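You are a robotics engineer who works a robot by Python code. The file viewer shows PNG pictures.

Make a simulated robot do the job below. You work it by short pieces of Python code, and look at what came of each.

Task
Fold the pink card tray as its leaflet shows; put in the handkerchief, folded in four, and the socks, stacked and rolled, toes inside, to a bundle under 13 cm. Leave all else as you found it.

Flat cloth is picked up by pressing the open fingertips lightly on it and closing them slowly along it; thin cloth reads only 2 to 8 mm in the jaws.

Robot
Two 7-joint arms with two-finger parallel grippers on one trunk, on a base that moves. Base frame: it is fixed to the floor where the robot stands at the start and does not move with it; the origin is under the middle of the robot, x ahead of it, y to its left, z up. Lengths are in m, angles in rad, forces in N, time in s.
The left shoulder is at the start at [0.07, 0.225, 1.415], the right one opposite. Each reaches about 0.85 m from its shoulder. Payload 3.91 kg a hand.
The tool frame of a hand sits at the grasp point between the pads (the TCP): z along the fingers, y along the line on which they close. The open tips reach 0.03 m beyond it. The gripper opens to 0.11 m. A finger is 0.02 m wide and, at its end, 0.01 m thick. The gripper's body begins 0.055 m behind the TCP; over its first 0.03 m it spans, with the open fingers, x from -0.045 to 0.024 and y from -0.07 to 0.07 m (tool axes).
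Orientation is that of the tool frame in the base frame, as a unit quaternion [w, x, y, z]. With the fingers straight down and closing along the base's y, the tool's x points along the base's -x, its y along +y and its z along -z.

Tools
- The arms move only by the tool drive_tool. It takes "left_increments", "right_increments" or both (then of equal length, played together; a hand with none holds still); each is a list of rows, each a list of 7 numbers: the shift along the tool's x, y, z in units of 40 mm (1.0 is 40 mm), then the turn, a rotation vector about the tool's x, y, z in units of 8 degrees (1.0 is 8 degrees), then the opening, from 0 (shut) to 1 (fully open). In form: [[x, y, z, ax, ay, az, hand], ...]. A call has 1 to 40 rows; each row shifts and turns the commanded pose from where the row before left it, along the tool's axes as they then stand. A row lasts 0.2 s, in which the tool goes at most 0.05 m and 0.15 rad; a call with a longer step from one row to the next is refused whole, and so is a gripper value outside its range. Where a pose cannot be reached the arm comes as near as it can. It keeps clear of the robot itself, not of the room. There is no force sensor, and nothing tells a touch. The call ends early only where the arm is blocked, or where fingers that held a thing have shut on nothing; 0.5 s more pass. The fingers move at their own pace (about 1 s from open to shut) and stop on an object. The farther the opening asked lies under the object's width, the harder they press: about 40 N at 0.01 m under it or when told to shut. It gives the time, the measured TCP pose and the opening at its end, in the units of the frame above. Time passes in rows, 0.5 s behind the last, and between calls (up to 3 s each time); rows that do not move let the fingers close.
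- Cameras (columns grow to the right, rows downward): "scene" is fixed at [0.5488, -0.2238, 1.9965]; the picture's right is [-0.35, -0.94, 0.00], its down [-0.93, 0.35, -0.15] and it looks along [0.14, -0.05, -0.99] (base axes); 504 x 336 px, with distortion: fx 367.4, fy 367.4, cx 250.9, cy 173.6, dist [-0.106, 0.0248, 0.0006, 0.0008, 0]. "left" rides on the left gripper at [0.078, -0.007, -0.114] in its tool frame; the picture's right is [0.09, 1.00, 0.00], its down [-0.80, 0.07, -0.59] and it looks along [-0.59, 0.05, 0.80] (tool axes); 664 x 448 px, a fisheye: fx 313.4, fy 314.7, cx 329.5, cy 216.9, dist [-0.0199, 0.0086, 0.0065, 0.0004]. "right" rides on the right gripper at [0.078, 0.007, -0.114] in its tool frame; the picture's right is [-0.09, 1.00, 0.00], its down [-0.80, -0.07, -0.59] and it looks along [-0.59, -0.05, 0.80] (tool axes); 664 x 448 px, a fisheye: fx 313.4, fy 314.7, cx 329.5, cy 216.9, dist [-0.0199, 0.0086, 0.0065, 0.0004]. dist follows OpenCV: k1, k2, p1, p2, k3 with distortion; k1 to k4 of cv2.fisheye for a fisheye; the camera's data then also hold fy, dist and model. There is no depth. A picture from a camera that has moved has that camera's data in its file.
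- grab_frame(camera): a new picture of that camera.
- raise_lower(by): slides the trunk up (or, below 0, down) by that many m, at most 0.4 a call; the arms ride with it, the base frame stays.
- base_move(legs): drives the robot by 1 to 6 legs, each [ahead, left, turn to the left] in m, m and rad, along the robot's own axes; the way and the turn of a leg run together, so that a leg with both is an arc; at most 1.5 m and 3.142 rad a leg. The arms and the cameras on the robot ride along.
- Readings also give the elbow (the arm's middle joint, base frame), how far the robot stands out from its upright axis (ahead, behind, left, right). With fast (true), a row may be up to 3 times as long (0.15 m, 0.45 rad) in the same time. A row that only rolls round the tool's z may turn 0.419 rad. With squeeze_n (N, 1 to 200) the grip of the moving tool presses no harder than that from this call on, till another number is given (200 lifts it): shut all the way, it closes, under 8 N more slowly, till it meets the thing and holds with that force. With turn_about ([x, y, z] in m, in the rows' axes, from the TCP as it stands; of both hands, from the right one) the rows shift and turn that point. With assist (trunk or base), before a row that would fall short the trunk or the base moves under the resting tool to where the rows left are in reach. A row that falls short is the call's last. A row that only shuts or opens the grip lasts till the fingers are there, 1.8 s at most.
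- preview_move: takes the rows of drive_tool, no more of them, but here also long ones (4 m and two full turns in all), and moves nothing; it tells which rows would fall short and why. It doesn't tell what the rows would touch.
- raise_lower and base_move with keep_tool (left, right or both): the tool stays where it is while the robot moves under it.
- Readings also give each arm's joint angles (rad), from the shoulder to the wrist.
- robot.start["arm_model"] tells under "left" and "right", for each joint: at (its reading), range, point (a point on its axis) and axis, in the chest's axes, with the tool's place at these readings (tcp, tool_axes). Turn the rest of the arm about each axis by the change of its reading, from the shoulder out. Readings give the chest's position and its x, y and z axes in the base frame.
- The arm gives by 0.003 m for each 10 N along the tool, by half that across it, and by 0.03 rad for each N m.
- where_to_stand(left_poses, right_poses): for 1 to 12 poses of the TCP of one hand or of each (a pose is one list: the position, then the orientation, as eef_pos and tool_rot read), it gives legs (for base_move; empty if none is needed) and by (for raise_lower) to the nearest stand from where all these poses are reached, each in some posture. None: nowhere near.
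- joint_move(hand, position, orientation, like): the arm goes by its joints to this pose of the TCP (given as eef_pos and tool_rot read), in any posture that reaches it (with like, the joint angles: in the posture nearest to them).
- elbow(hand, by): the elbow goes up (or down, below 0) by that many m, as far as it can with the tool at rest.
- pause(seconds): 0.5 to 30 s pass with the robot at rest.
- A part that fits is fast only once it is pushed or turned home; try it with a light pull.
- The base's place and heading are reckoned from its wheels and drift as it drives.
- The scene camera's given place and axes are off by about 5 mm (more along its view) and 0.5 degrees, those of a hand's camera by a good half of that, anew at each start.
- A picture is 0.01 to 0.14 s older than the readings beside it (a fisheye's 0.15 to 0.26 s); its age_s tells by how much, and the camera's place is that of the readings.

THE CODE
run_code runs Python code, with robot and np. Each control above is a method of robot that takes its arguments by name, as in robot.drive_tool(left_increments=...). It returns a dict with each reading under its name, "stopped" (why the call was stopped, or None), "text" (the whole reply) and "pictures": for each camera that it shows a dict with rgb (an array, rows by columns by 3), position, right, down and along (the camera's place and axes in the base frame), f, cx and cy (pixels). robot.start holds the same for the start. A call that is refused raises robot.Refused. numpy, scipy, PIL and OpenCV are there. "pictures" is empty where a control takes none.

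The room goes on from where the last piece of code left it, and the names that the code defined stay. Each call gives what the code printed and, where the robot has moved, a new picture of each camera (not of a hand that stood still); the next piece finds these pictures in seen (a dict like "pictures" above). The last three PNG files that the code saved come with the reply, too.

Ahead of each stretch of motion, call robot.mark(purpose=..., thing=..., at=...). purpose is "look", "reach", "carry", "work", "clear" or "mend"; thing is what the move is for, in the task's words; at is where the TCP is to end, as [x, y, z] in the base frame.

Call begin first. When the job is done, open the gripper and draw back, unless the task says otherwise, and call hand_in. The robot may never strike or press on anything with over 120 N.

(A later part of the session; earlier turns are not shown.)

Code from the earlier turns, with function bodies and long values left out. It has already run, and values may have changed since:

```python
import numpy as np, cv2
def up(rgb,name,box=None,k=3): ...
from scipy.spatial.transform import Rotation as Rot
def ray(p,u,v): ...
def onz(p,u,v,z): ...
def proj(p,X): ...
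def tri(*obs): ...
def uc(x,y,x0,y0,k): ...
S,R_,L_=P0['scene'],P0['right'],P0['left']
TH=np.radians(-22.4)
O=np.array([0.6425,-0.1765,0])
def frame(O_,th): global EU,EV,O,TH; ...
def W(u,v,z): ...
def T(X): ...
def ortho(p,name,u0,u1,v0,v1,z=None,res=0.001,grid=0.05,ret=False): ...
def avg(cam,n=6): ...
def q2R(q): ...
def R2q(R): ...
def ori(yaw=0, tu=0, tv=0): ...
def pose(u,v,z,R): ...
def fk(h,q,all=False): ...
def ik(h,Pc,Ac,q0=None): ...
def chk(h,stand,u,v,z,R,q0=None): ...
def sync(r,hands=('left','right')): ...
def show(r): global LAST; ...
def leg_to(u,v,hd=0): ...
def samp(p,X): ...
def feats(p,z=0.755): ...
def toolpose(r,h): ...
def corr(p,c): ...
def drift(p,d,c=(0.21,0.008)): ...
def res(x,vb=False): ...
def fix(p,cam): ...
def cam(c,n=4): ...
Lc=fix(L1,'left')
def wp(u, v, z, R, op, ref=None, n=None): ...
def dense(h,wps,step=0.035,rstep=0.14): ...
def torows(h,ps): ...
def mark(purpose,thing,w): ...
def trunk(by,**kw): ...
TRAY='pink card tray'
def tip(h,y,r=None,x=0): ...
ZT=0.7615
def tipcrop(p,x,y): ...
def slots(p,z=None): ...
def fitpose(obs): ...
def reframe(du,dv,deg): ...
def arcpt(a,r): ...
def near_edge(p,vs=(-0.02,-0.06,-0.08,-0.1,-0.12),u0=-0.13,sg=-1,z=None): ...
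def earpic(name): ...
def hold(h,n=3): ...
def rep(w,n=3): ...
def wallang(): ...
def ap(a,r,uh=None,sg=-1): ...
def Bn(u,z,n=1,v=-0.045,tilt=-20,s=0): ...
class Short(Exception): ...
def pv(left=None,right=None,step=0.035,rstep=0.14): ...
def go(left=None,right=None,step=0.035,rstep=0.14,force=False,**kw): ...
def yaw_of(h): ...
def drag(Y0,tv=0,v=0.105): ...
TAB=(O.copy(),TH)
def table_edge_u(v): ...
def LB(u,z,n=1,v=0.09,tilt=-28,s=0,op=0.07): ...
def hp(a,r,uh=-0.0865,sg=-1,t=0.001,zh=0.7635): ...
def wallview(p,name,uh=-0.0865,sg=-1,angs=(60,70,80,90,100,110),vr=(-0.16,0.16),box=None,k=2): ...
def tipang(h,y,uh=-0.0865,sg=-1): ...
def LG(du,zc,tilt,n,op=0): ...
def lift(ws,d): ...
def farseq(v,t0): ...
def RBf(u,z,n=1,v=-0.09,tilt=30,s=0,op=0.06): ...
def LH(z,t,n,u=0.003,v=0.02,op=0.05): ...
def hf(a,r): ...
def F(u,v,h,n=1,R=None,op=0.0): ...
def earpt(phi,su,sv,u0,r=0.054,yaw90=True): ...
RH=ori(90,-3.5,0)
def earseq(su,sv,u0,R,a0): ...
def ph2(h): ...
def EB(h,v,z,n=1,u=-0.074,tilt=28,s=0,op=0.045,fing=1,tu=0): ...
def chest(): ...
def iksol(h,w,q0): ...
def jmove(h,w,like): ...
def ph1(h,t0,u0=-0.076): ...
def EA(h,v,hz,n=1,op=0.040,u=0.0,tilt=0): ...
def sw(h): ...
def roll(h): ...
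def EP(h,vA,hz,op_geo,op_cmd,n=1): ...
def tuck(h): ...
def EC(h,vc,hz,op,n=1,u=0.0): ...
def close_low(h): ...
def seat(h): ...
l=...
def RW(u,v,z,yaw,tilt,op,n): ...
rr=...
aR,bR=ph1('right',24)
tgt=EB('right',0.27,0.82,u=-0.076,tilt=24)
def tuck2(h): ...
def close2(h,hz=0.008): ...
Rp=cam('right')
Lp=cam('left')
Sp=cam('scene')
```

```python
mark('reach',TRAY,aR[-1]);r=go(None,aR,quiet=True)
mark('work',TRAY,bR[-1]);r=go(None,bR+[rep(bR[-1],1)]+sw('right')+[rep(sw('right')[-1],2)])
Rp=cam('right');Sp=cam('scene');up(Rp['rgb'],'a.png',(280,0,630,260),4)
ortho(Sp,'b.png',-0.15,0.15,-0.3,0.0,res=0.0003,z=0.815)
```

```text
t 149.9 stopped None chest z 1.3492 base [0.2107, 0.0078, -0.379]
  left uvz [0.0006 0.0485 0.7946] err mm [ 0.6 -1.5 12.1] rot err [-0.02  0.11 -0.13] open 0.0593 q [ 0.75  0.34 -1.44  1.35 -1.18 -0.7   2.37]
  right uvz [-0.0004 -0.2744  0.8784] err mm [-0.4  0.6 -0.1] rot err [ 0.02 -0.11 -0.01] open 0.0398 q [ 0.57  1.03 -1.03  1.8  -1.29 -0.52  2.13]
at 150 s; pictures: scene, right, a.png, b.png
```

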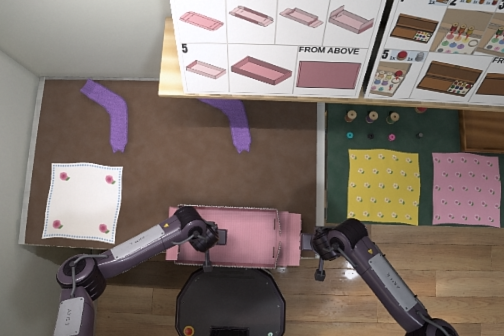

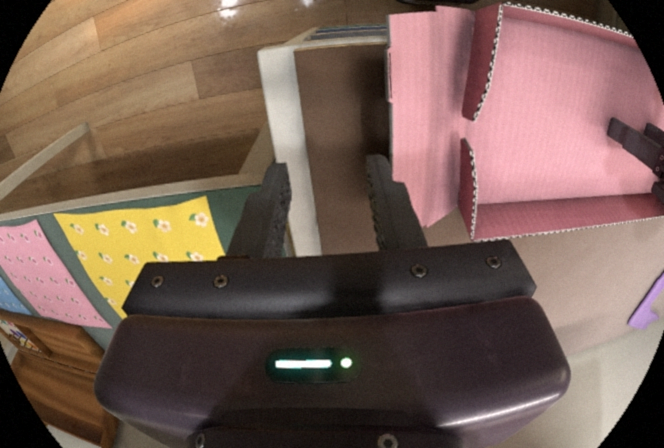

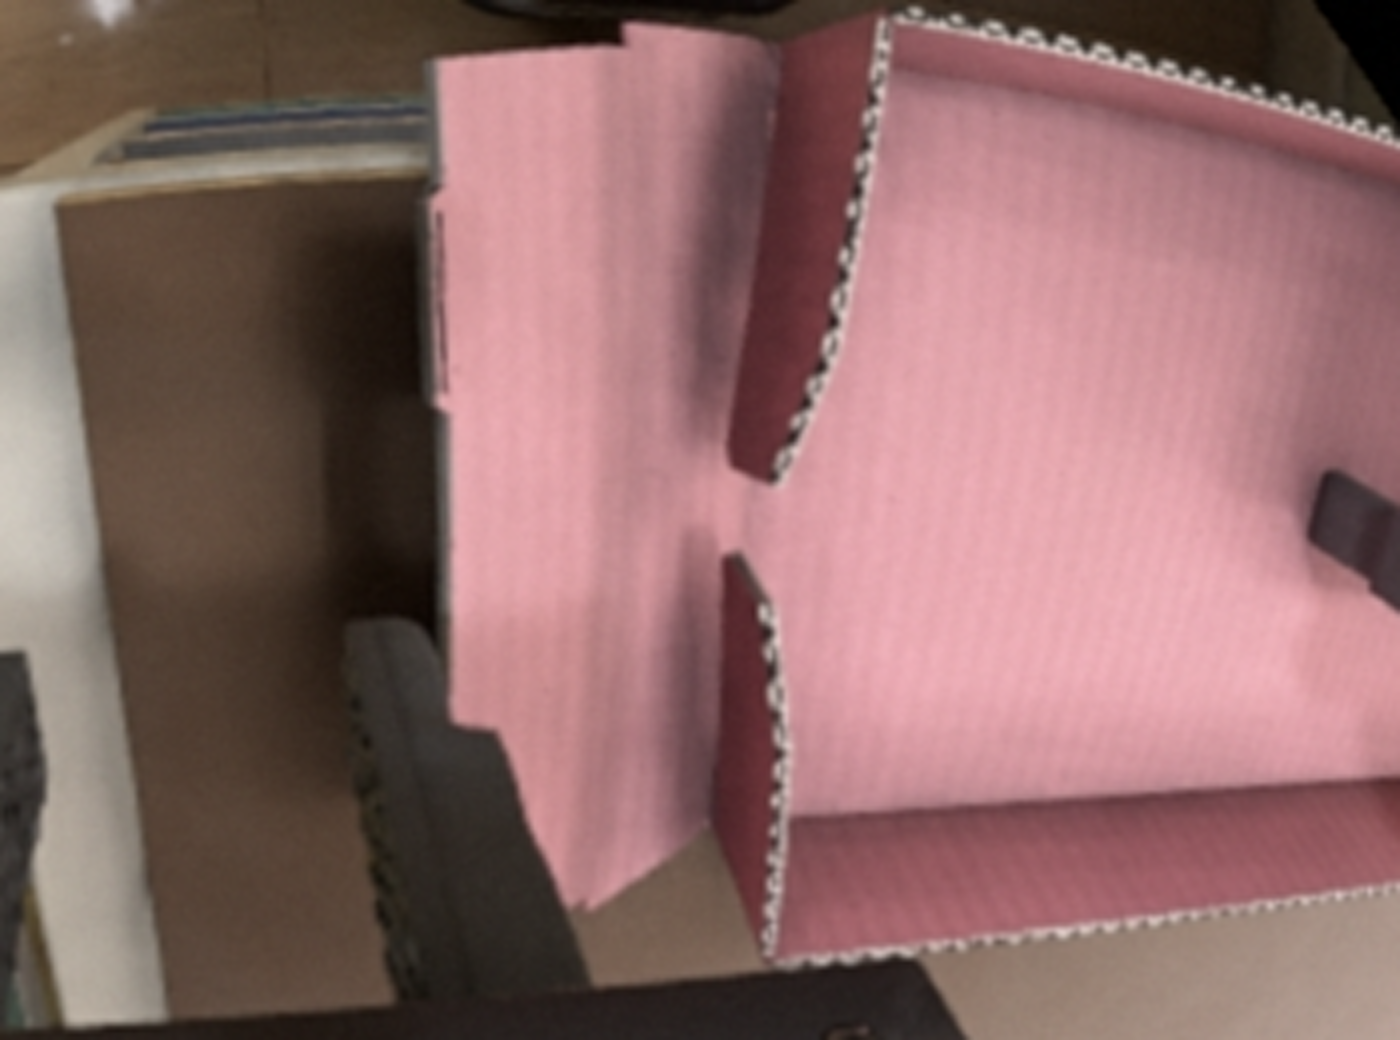

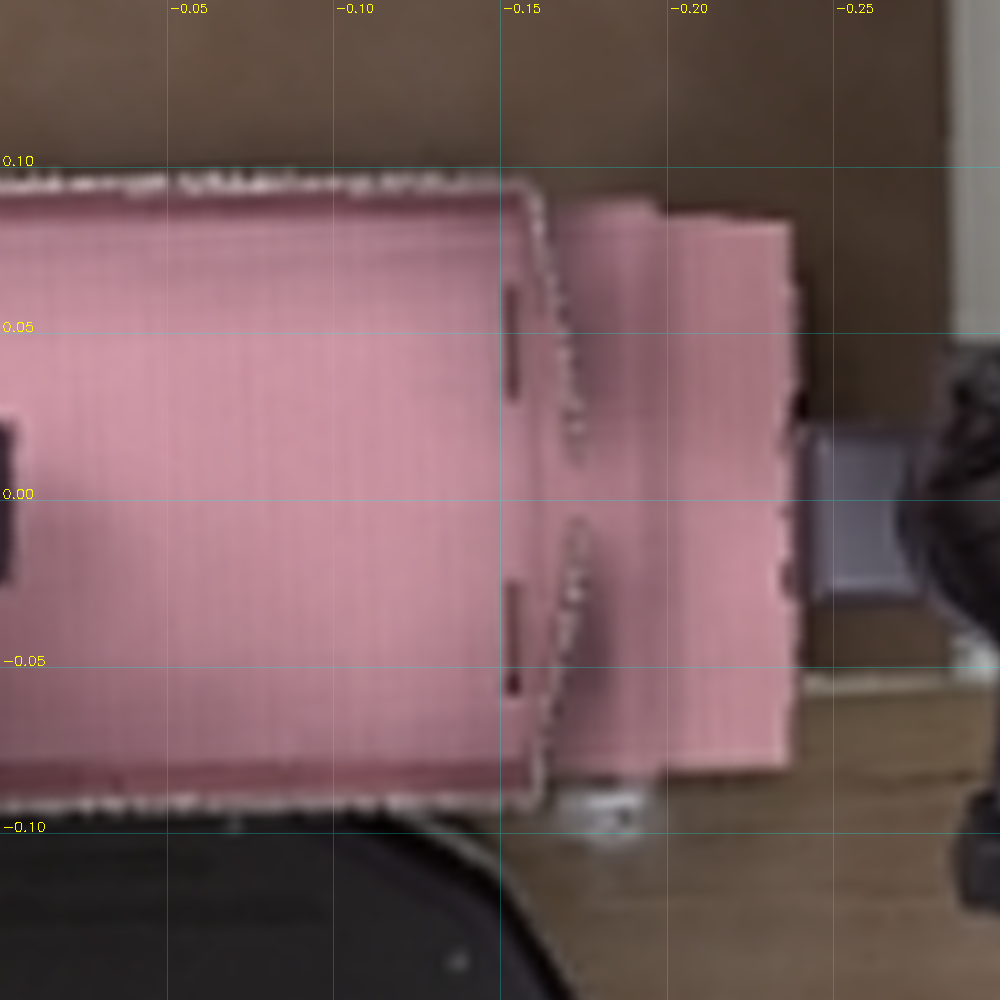

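```python
rr=roll('right')+tuck2('right')+close2('right')
mark('work',TRAY,rr[-1]);r=go(None,rr+[rep(rr[-1],4)]);print(tip('right',-1)-[0,0,0.7635],tip('right',1)-[0,0,0.7635])
Rp=cam('right');Lp=cam('left');up(Rp['rgb'],'a.png',(240,0,400,200),6);up(Lp['rgb'],'b.png',(0,40,140,300),5)
```

```text
STOPPED t: 153.7
left_eef_pos: [0.5771, -0.0943, 0.795]
left_tool_rot: [0.001, 0.193, 0.981, 0.0]
left_opening: 0.0598
left_joint angles: [0.752, 0.346, -1.429, 1.36, -1.18, -0.698, 2.375]
left_elbow: [0.572, 0.191, 1.139]
right_eef_pos: [0.5015, -0.2793, 0.8409]
right_tool_rot: [0.004, 0.19, 0.982, 0.009]
right_opening: 0.0377
right_joint angles: [0.693, 0.702, -1.258, 1.665, -1.269, -0.648, 2.318]
right_elbow: [0.27, -0.455, 1.166]
right joints allow a turn about the tool's z of: [0.873, -5.76]
trunk travel left (down, up): [-0.845, 0.095]
robot x, y, heading: [0.2109, 0.0076, -0.379]
stands out: [0.48, 0.26, 0.38, 0.48]
chest position: [0.2111, 0.0027, 1.3479]
chest axes: [[0.9283, -0.3718, -0.0029], [0.3718, 0.9283, 0.0006], [0.0025, -0.0017, 1.0]]
stopped in row 18 (right hand): the arm was blocked; the commanded pose is now the measured one
t 153.7 stopped stopped in row 18 (right hand): the arm was blocked; the commanded pose is now the measured one chest z 1.3479 base [0.2109, 0.0076, -0.379]
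  left uvz [0.0064 0.0488 0.795 ] err mm [ 6.4 -1.2 12.5] rot err [ 0.02 -0.11 -0.01] open 0.0598 q [ 0.75  0.35 -1.43  1.36 -1.18 -0.7   2.38]
  right uvz [ 0.0065 -0.1511  0.8409] err mm [ 6.5  9.4 39.4] rot err [ 1.1  -0.25  0.35] open 0.0377 q [ 0.69  0.7  -1.26  1.66 -1.27 -0.65  2.32]
t: 153.7
left_eef_pos: [0.5771, -0.0943, 0.795]
left_tool_rot: [0.001, 0.193, 0.981, 0.0]
left_opening: 0.0598
left_joint angles: [0.752, 0.346, -1.429, 1.36, -1.18, -0.698, 2.375]
left_elbow: [0.572, 0.191, 1.139]
right_eef_pos: [0.5015, -0.2793, 0.8409]
right_tool_rot: [0.004, 0.19, 0.982, 0.009]
right_opening: 0.0377
right_joint angles: [0.693, 0.702, -1.258, 1.665, -1.269, -0.648, 2.318]
right_elbow: [0.27, -0.455, 1.166]
right joints allow a turn about the tool's z of: [0.873, -5.76]
trunk travel left (down, up): [-0.845, 0.095]
robot x, y, heading: [0.2109, 0.0076, -0.379]
stands out: [0.48, 0.26, 0.38, 0.48]
chest position: [0.2111, 0.0027, 1.3479]
chest axes: [[0.9283, -0.3718, -0.0029], [0.3718, 0.9283, 0.0006], [0.0025, -0.0017, 1.0]]
stopped in row 18 (right hand): the arm was blocked; the commanded pose is now the measured one
Traceback (most recent call last):
  File "code79", line 3, in <module>
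    mark('work',TRAY,rr[-1]);r=go(None,rr+[rep(rr[-1],4)]);print(tip('right',-1)-[0,0,0.7635],tip('right',1)-[0,0,0.7635])
                               ~~^^^^^^^^^^^^^^^^^^^^^^^^^
  File "code33", line 16, in go
    print(r['text']);sync(r,[h for h,w in(('left',left),('right',right)) if w]);raise Short('fell short')
                                                                                ^^^^^^^^^^^^^^^^^^^^^^^^^
Short: fell short
at 154 s; pictures: scene, right, left
```

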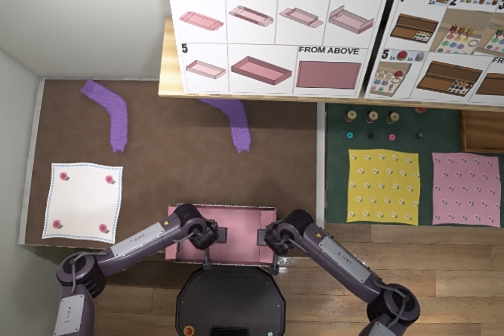

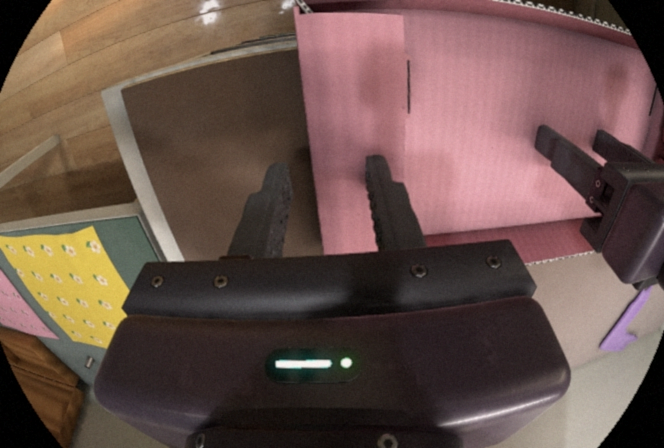

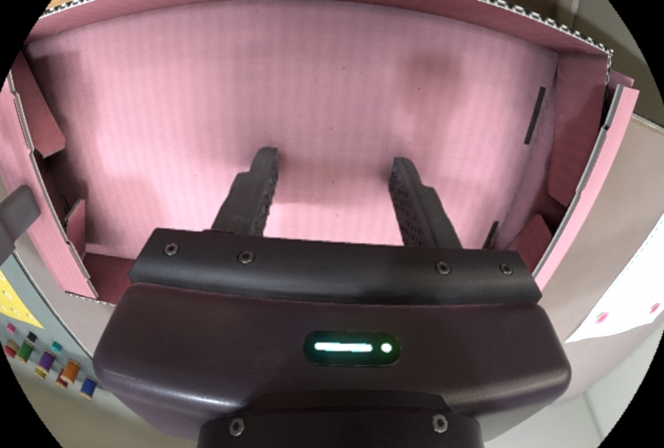

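```python
import inspect
ps=cam('scene',8);pl=cam('left',6);pr=cam('right',6)
up(ps['rgb'],'a.png',(150,80,400,260),4)
from PIL import Image
Image.fromarray(pl['rgb'].astype('uint8')).resize((1328,896),Image.LANCZOS).save('b.png')
Image.fromarray(pr['rgb'].astype('uint8')).resize((1328,896),Image.LANCZOS).save('c.png')
```

```text
at 154 s; pictures: a.png, b.png, c.png
```

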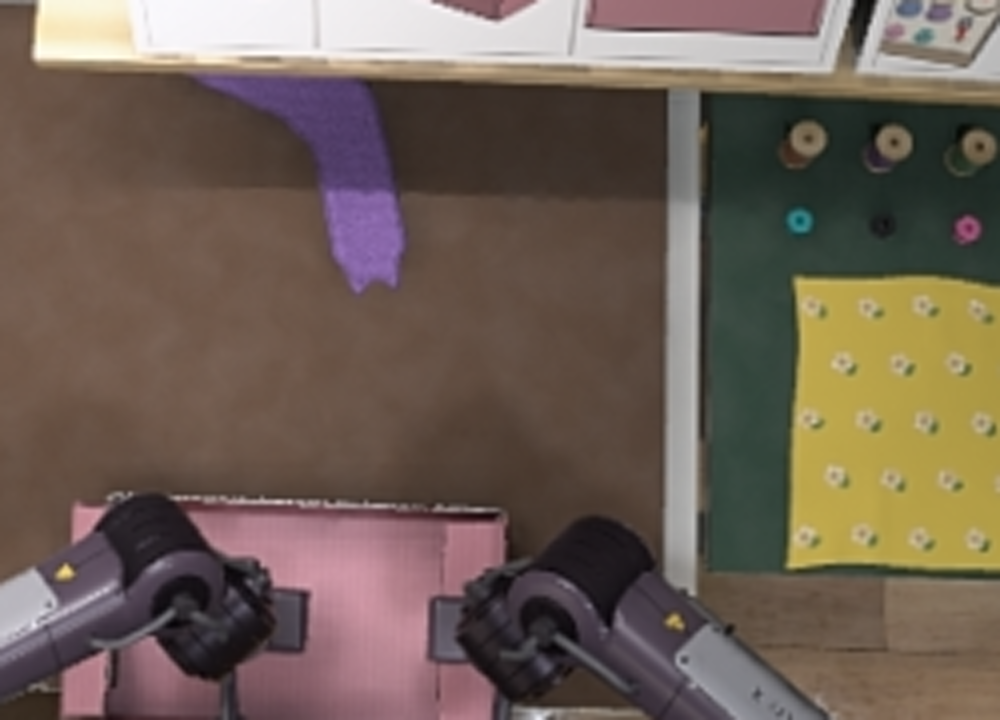

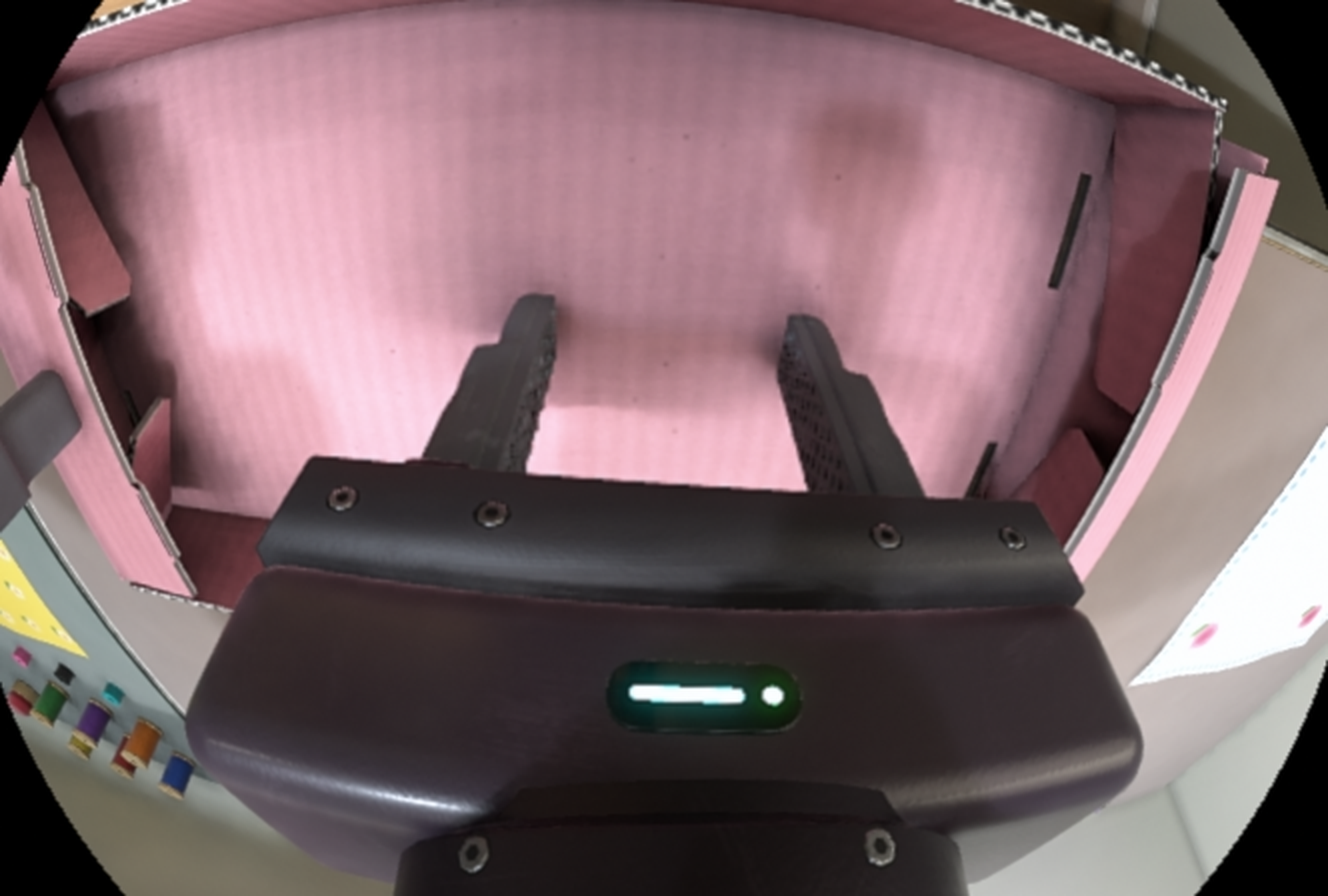

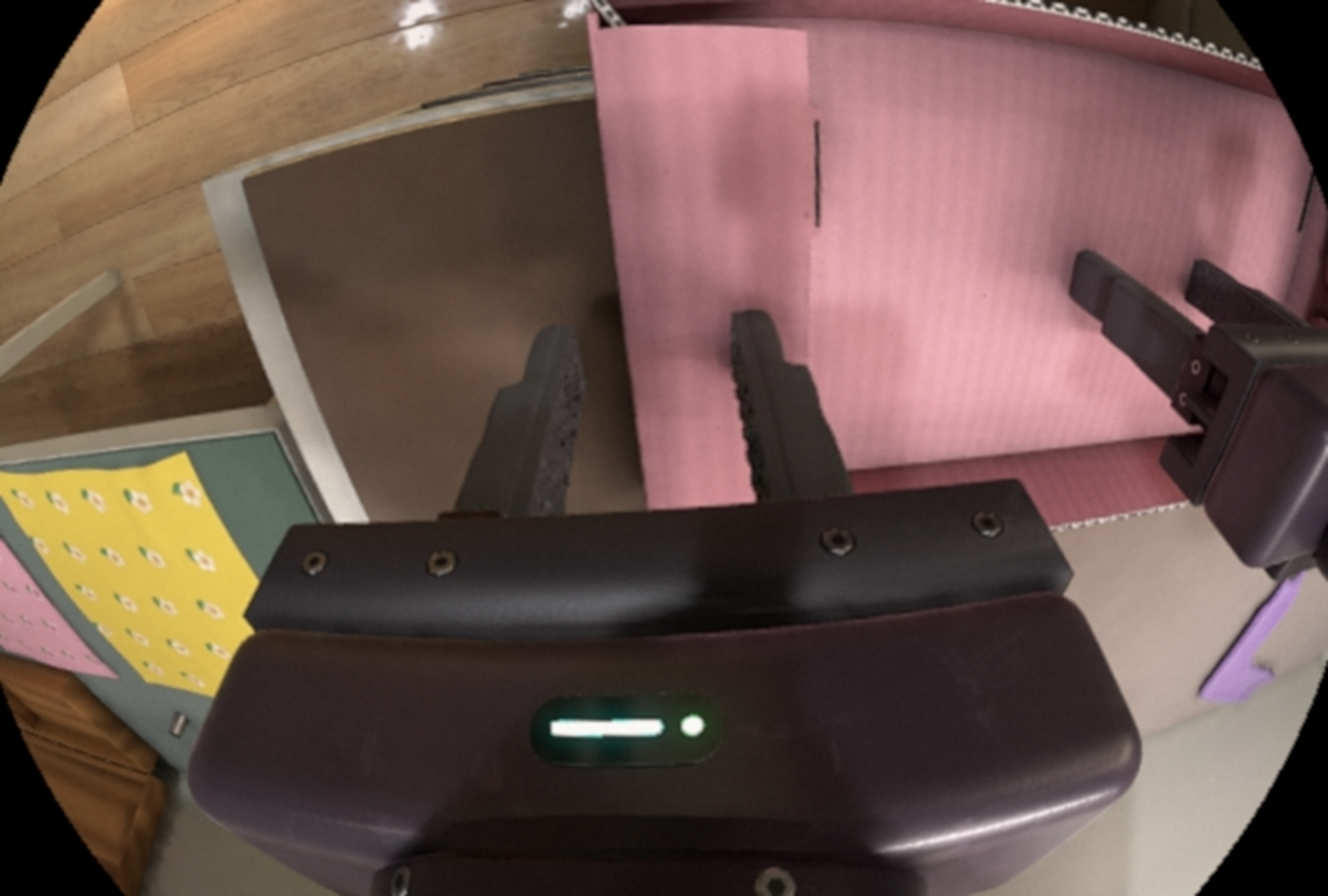

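```python
up(pl['rgb'],'a.png',(0,20,140,320),4)
up(pl['rgb'],'b.png',(480,20,664,320),4)
up(pr['rgb'],'c.png',(270,0,500,280),4)
print(slots(pl),slots(pr))
print(T(pl['position']),T(pr['position']))
```

```text
[(-0.0461, 0.1572, np.float64(-0.03950000000000002), np.float64(0.1587287788533135))] []
[-0.07    0.0407  0.9106] [-0.0727 -0.1448  0.9544]
at 154 s; pictures: a.png, b.png, c.png
```

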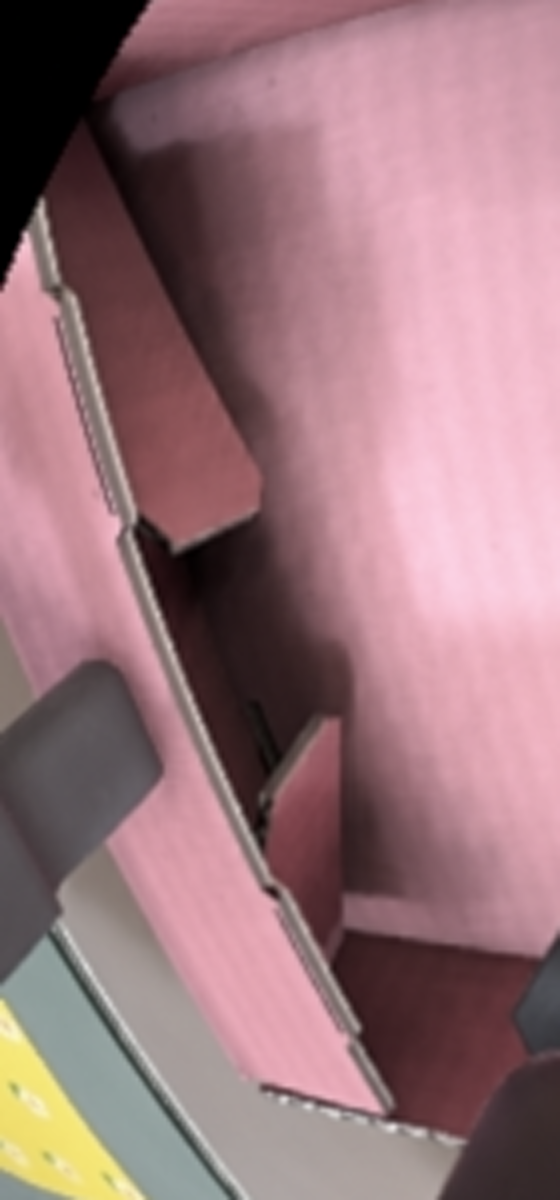

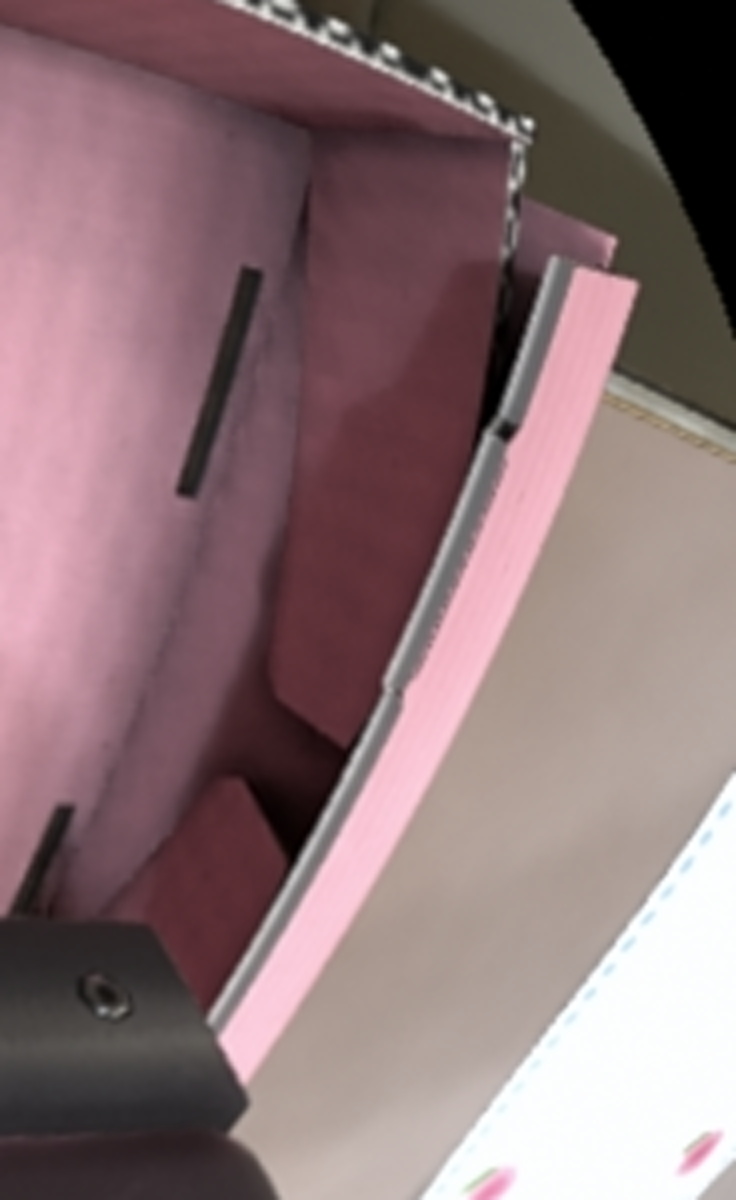

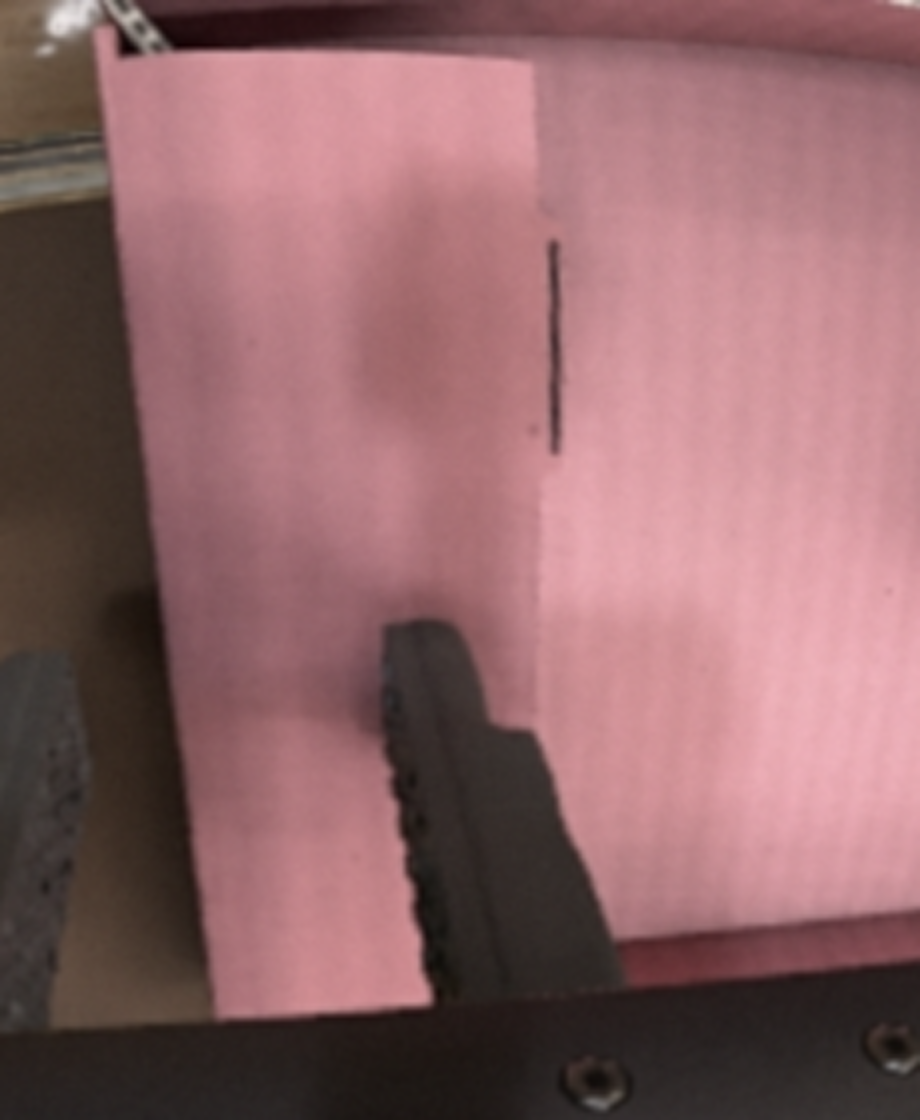

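```python
def tz(p,x,y,h): return np.round(T(onz(p,x,y,0.7635-0.003+h))[:2],4)
print('near ear bottom tip',[tz(pl,260/4,490/4+20,h) for h in(0.003,0.008,0.012)])
print('far ear bottom tip',[tz(pl,338/4,718/4+20,h) for h in(0.003,0.008,0.012)])
print('far ear hinge bottom',tz(pl,343/4,928/4+20,0.002),'near ear hinge bottom',tz(pl,88/4,108/4+20,0.002))
print('left near corner',tz(pl,480+308/4,130/4+20,0.002))
print('left far slot end',tz(pl,480+66/4,806/4+20,0.001),'left near slot',tz(pl,480+251/4,268/4+20,0.001),tz(pl,480+187/4,495/4+20,0.001))
print('right far slot end',tz(pl,255/4,703/4+20,0.001))
ortho(pl,'a.png',-0.13,0.13,-0.22,0.22,res=0.0004,grid=0.02)
ortho(pr,'b.png',-0.13,0.13,-0.22,0.22,z=ZT+0.044,res=0.0004,grid=0.02)
ortho(ps,'c.png',-0.13,0.13,-0.22,0.22,z=ZT+0.042,res=0.0004,grid=0.02)
for h in('left','right'): print(h,[j['range'] for j in robot.start['arm_model'][h]['joints']] if 'joints' in robot.start['arm_model'][h] else robot.start['arm_model'][h].keys())
```

```text
near ear bottom tip [array([-0.006 , -0.1294]), array([-0.0081, -0.1237]), array([-0.0099, -0.119 ])]
far ear bottom tip [array([ 0.0394, -0.1285]), array([ 0.0357, -0.1228]), array([ 0.0327, -0.1182])]
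far ear hinge bottom [ 0.0959 -0.1568] near ear hinge bottom [-0.0749 -0.1537]
left near corner [-0.0786  0.1611]
left far slot end [0.0357 0.1603] left near slot [-0.0569  0.1583] [-0.0215  0.1596]
right far slot end [ 0.0387 -0.1541]
left dict_keys(['at', 'range', 'point', 'axis', 'slides', 'tcp', 'tool_axes'])
right dict_keys(['at', 'range', 'point', 'axis', 'slides', 'tcp', 'tool_axes'])
at 154 s; pictures: a.png, b.png, c.png
```

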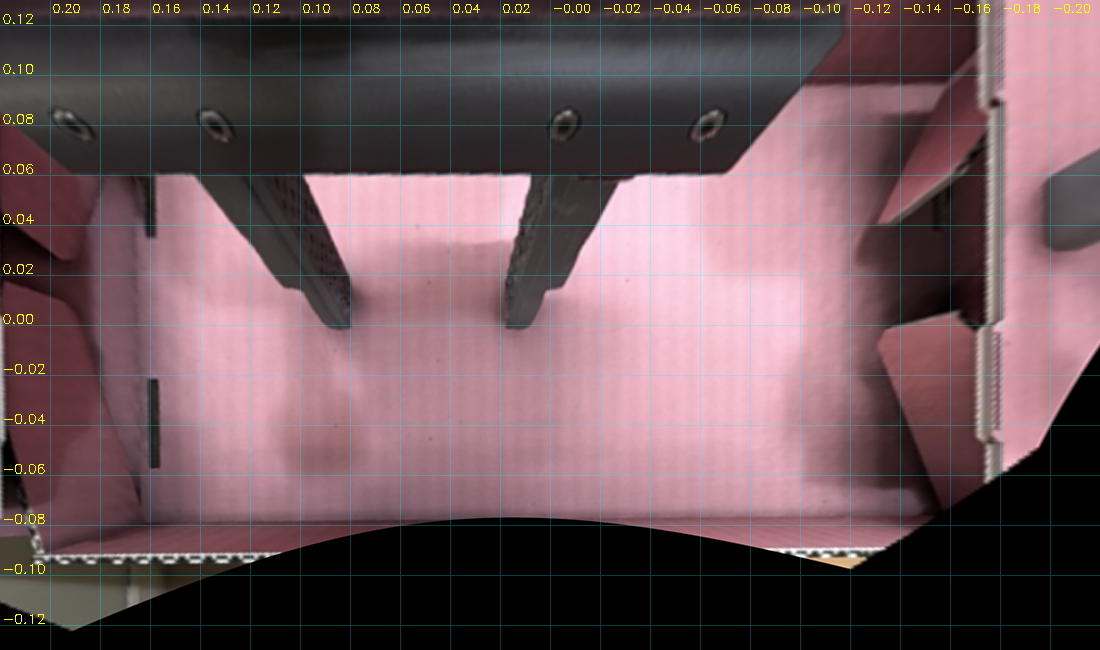

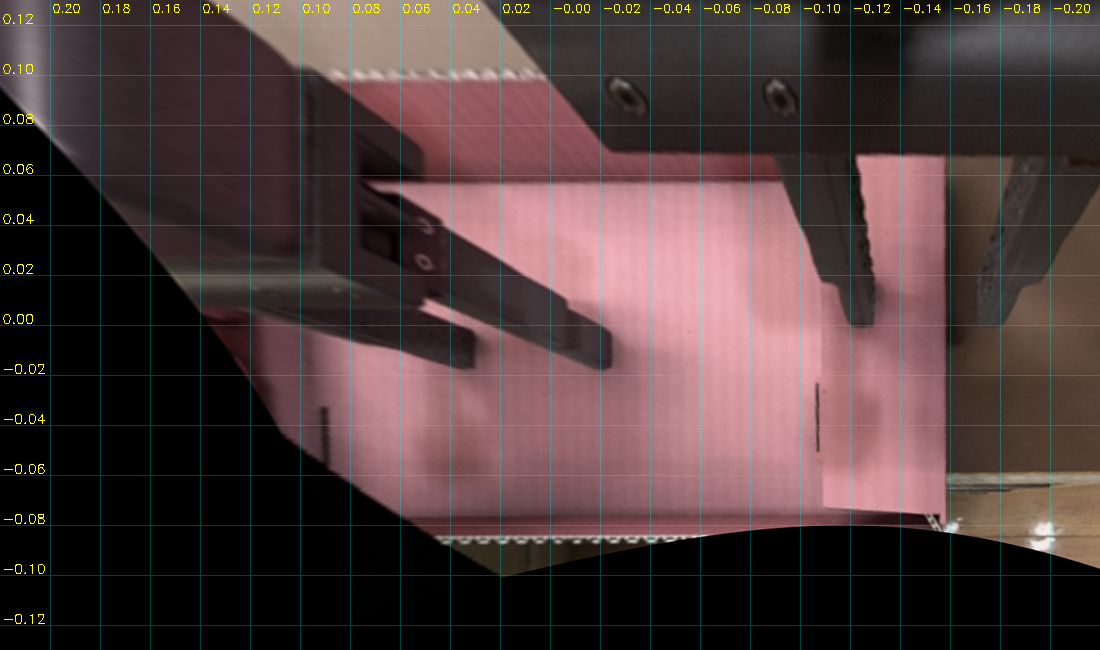

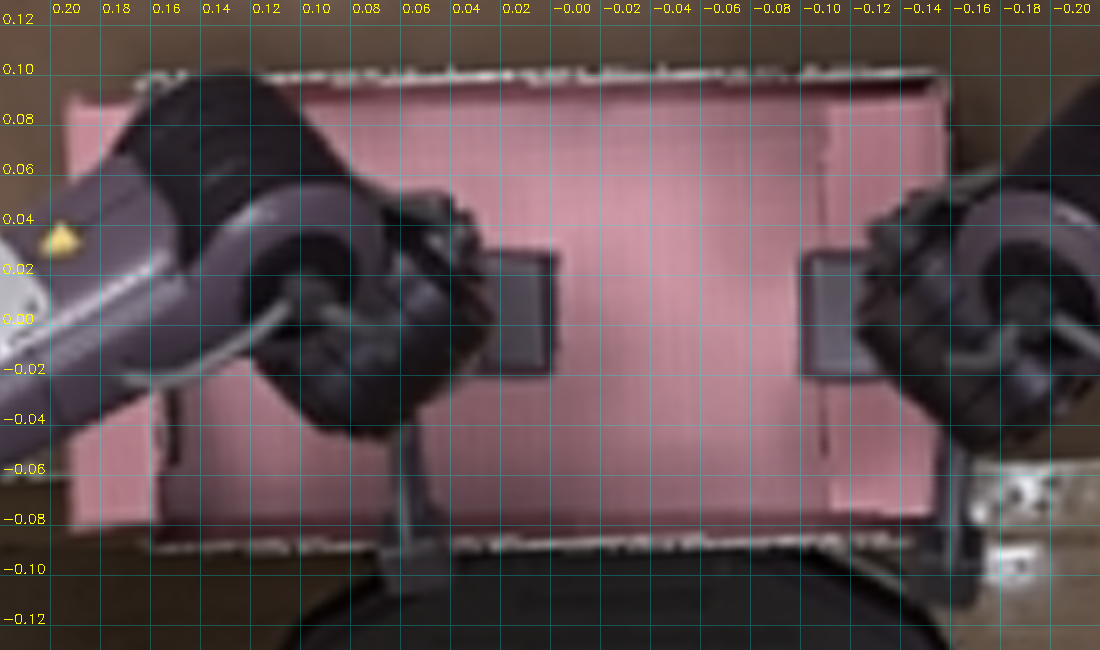

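```python
reframe(0.0078,0.0026,0.33)
def earmodel(su,sv,al,ph,L=0.082,h0=0.003,h1=0.0415):
    a=np.radians(al);f=np.radians(ph)
    w=np.array([su*np.cos(a),0,np.sin(a)])   # up the wall
    n=np.array([-su*np.sin(a),0,np.cos(a)])  # inward normal
    d=np.array([0,sv,0])*np.cos(f)+n*np.sin(f)
    o=np.array([su*0.0865,sv*0.1605,0])
    return np.array([o+w*h0,o+w*h0+d*L,o+w*h1+d*L,o+w*h1])
def draw(p,polys,name,box,k=4,z0=ZT-0.001):
    im=cv2.resize(p['rgb'][box[1]:box[3],box[0]:box[2]],None,fx=k,fy=k,interpolation=cv2.INTER_CUBIC).copy()
    for P,c in polys:
        pts=np.concatenate([np.linspace(P[i],P[(i+1)%len(P)],12) for i in range(len(P))])
        q=proj(p,[W(a,b,z0+c_) for a,b,c_ in pts]);q=((q+0.5-[box[0],box[1]])*k-0.5)
        cv2.polylines(im,[np.round(q).astype(np.int32)],True,c,1,cv2.LINE_AA)
    Image.fromarray(im).save(name)
def wallm(su,al):
    a=np.radians(al);w=np.array([su*np.cos(a),0,np.sin(a)])*0.0435;o=np.array([su*0.0865,0,0]);e=np.array([0,0.1605,0])
    return np.array([o-e,o+e,o+e+w,o-e+w])
polys=[(wallm(-1,82),(0,255,0)),(wallm(1,82),(0,255,0)),(earmodel(-1,-1,82,111),(255,255,0)),(earmodel(1,-1,82,116),(0,255,255)),(earmodel(-1,1,82,80),(255,255,0)),(earmodel(1,1,82,80),(0,255,255))]
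draw(pl,polys,'a.png',(0,0,200,320),3)
draw(pl,polys,'b.png',(464,0,664,320),3)
draw(pr,polys,'c.png',(270,0,664,280),3)
print(robot.start['arm_model']['left']['range'])
```

```text
[[-1.15192, 2.96706], [-0.40143, 2.56563], [-2.56563, 2.56563], [0.03491, 2.51327], [-1.46608, 1.46608], [-2.00713, 2.00713], [-3.00197, 3.00197]]
at 154 s; pictures: a.png, b.png, c.png
```

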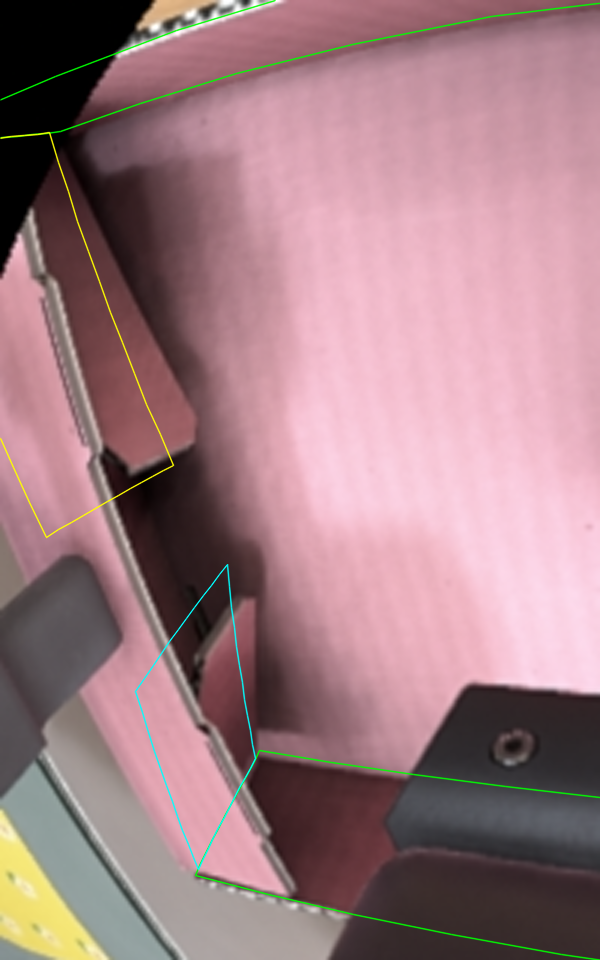

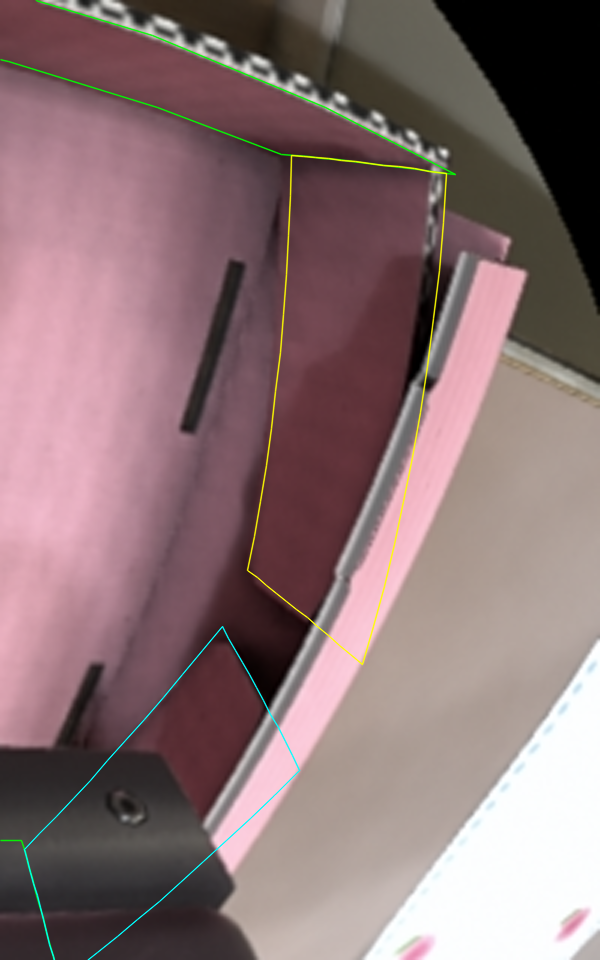

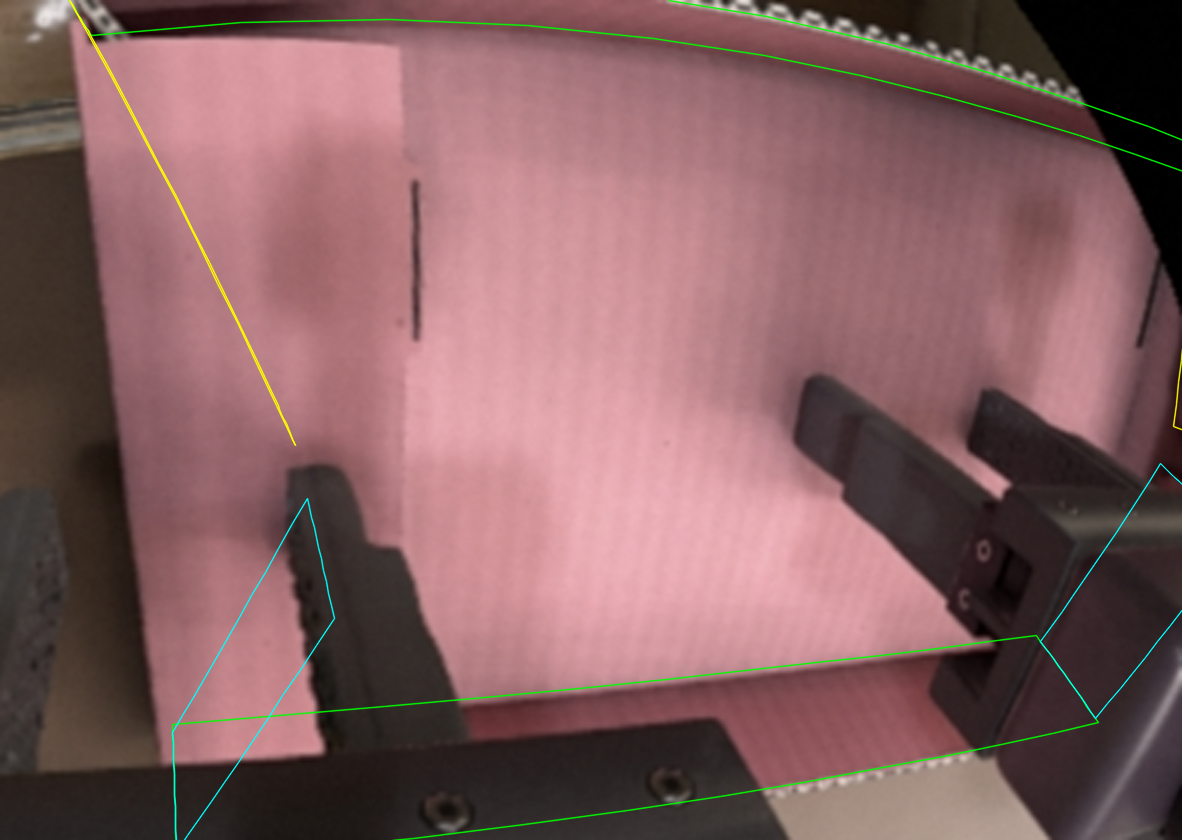

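```python
L_=[k for k,v in globals().items() if isinstance(v,dict) and 'rgb' in v]
print(L_)
import os;print(os.listdir('.'))
ims=[]
for k in L_:
    im=cv2.resize(globals()[k]['rgb'],(332,224)).copy();cv2.putText(im,k,(4,16),0,0.6,(255,255,0),2);ims.append(im)
while len(ims)%4: ims.append(np.zeros_like(ims[0]))
Image.fromarray(np.vstack([np.hstack(ims[i:i+4]) for i in range(0,len(ims),4)])).save('a.png')
```

```text
['p', 'S', 'R_', 'L_', 'La', 'Ra', 'Sa', 'L1', 'R1', 'S1', 'Lc', 'Rc', 'Lp', 'Rp', 'Sp', 'Lr', 'Rr', 'Ra1', 'Ra2', 'Ra3', 'La1', 'Ra4', 'La2', 'Ra5', 'La3', 'pl', 'Ra6', 'pr', 'ps']
['now.json', '.link', '.new', 'a.png', '.mark', 'c.png', '.shown', 'printed.txt', 'pics', 'b.png']
Traceback (most recent call last):
  File "code85", line 6, in <module>
    im=cv2.resize(globals()[k]['rgb'],(332,224)).copy();cv2.putText(im,k,(4,16),0,0.6,(255,255,0),2);ims.append(im)
                  ~~~~~~~~~~~~^^^^^^^
TypeError: list indices must be integers or slices, not str
at 154 s; pictures: none, as the robot has not moved
```

```python
names=[k for k,v in globals().items() if isinstance(v,dict) and 'rgb' in v]
ims=[]
for k in names:
    im=cv2.resize(globals()[k]['rgb'],(332,224)).copy();cv2.putText(im,k,(4,16),0,0.6,(255,255,0),2);ims.append(im)
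while len(ims)%5: ims.append(np.zeros_like(ims[0]))
Image.fromarray(np.vstack([np.hstack(ims[i:i+5]) for i in range(0,len(ims),5)])).save('a.png')
```

```text
at 154 s; pictures: a.png
```

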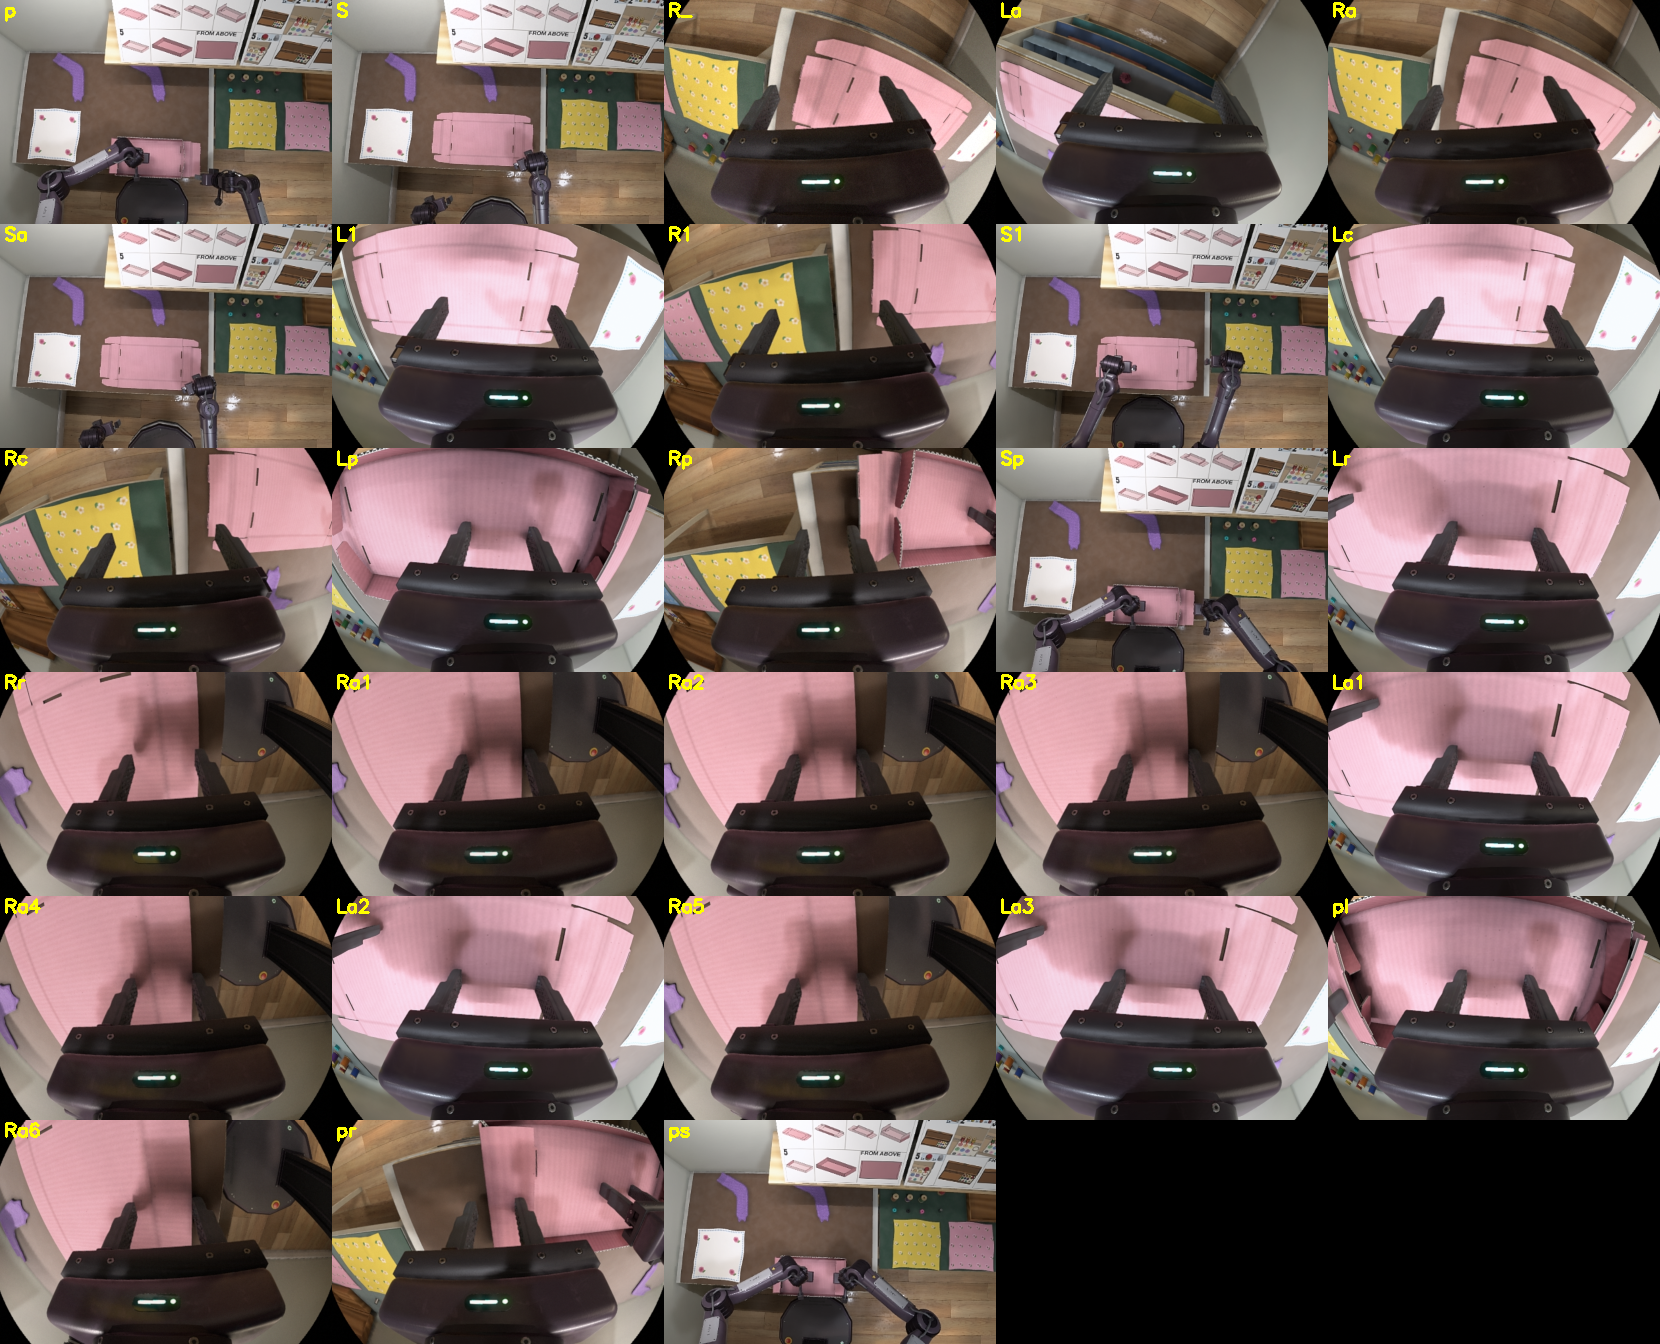

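```python
CF=(O.copy(),TH);frame(*TAB)
ortho(Lc,'a.png',-0.02,0.28,0.10,0.30,res=0.0003,grid=0.01)
frame(*CF)
up(Rp['rgb'],'b.png',(330,0,664,280),3)
up(S['rgb'],'c.png',(160,0,420,100),5)
```

```text
at 154 s; pictures: a.png, b.png, c.png
```

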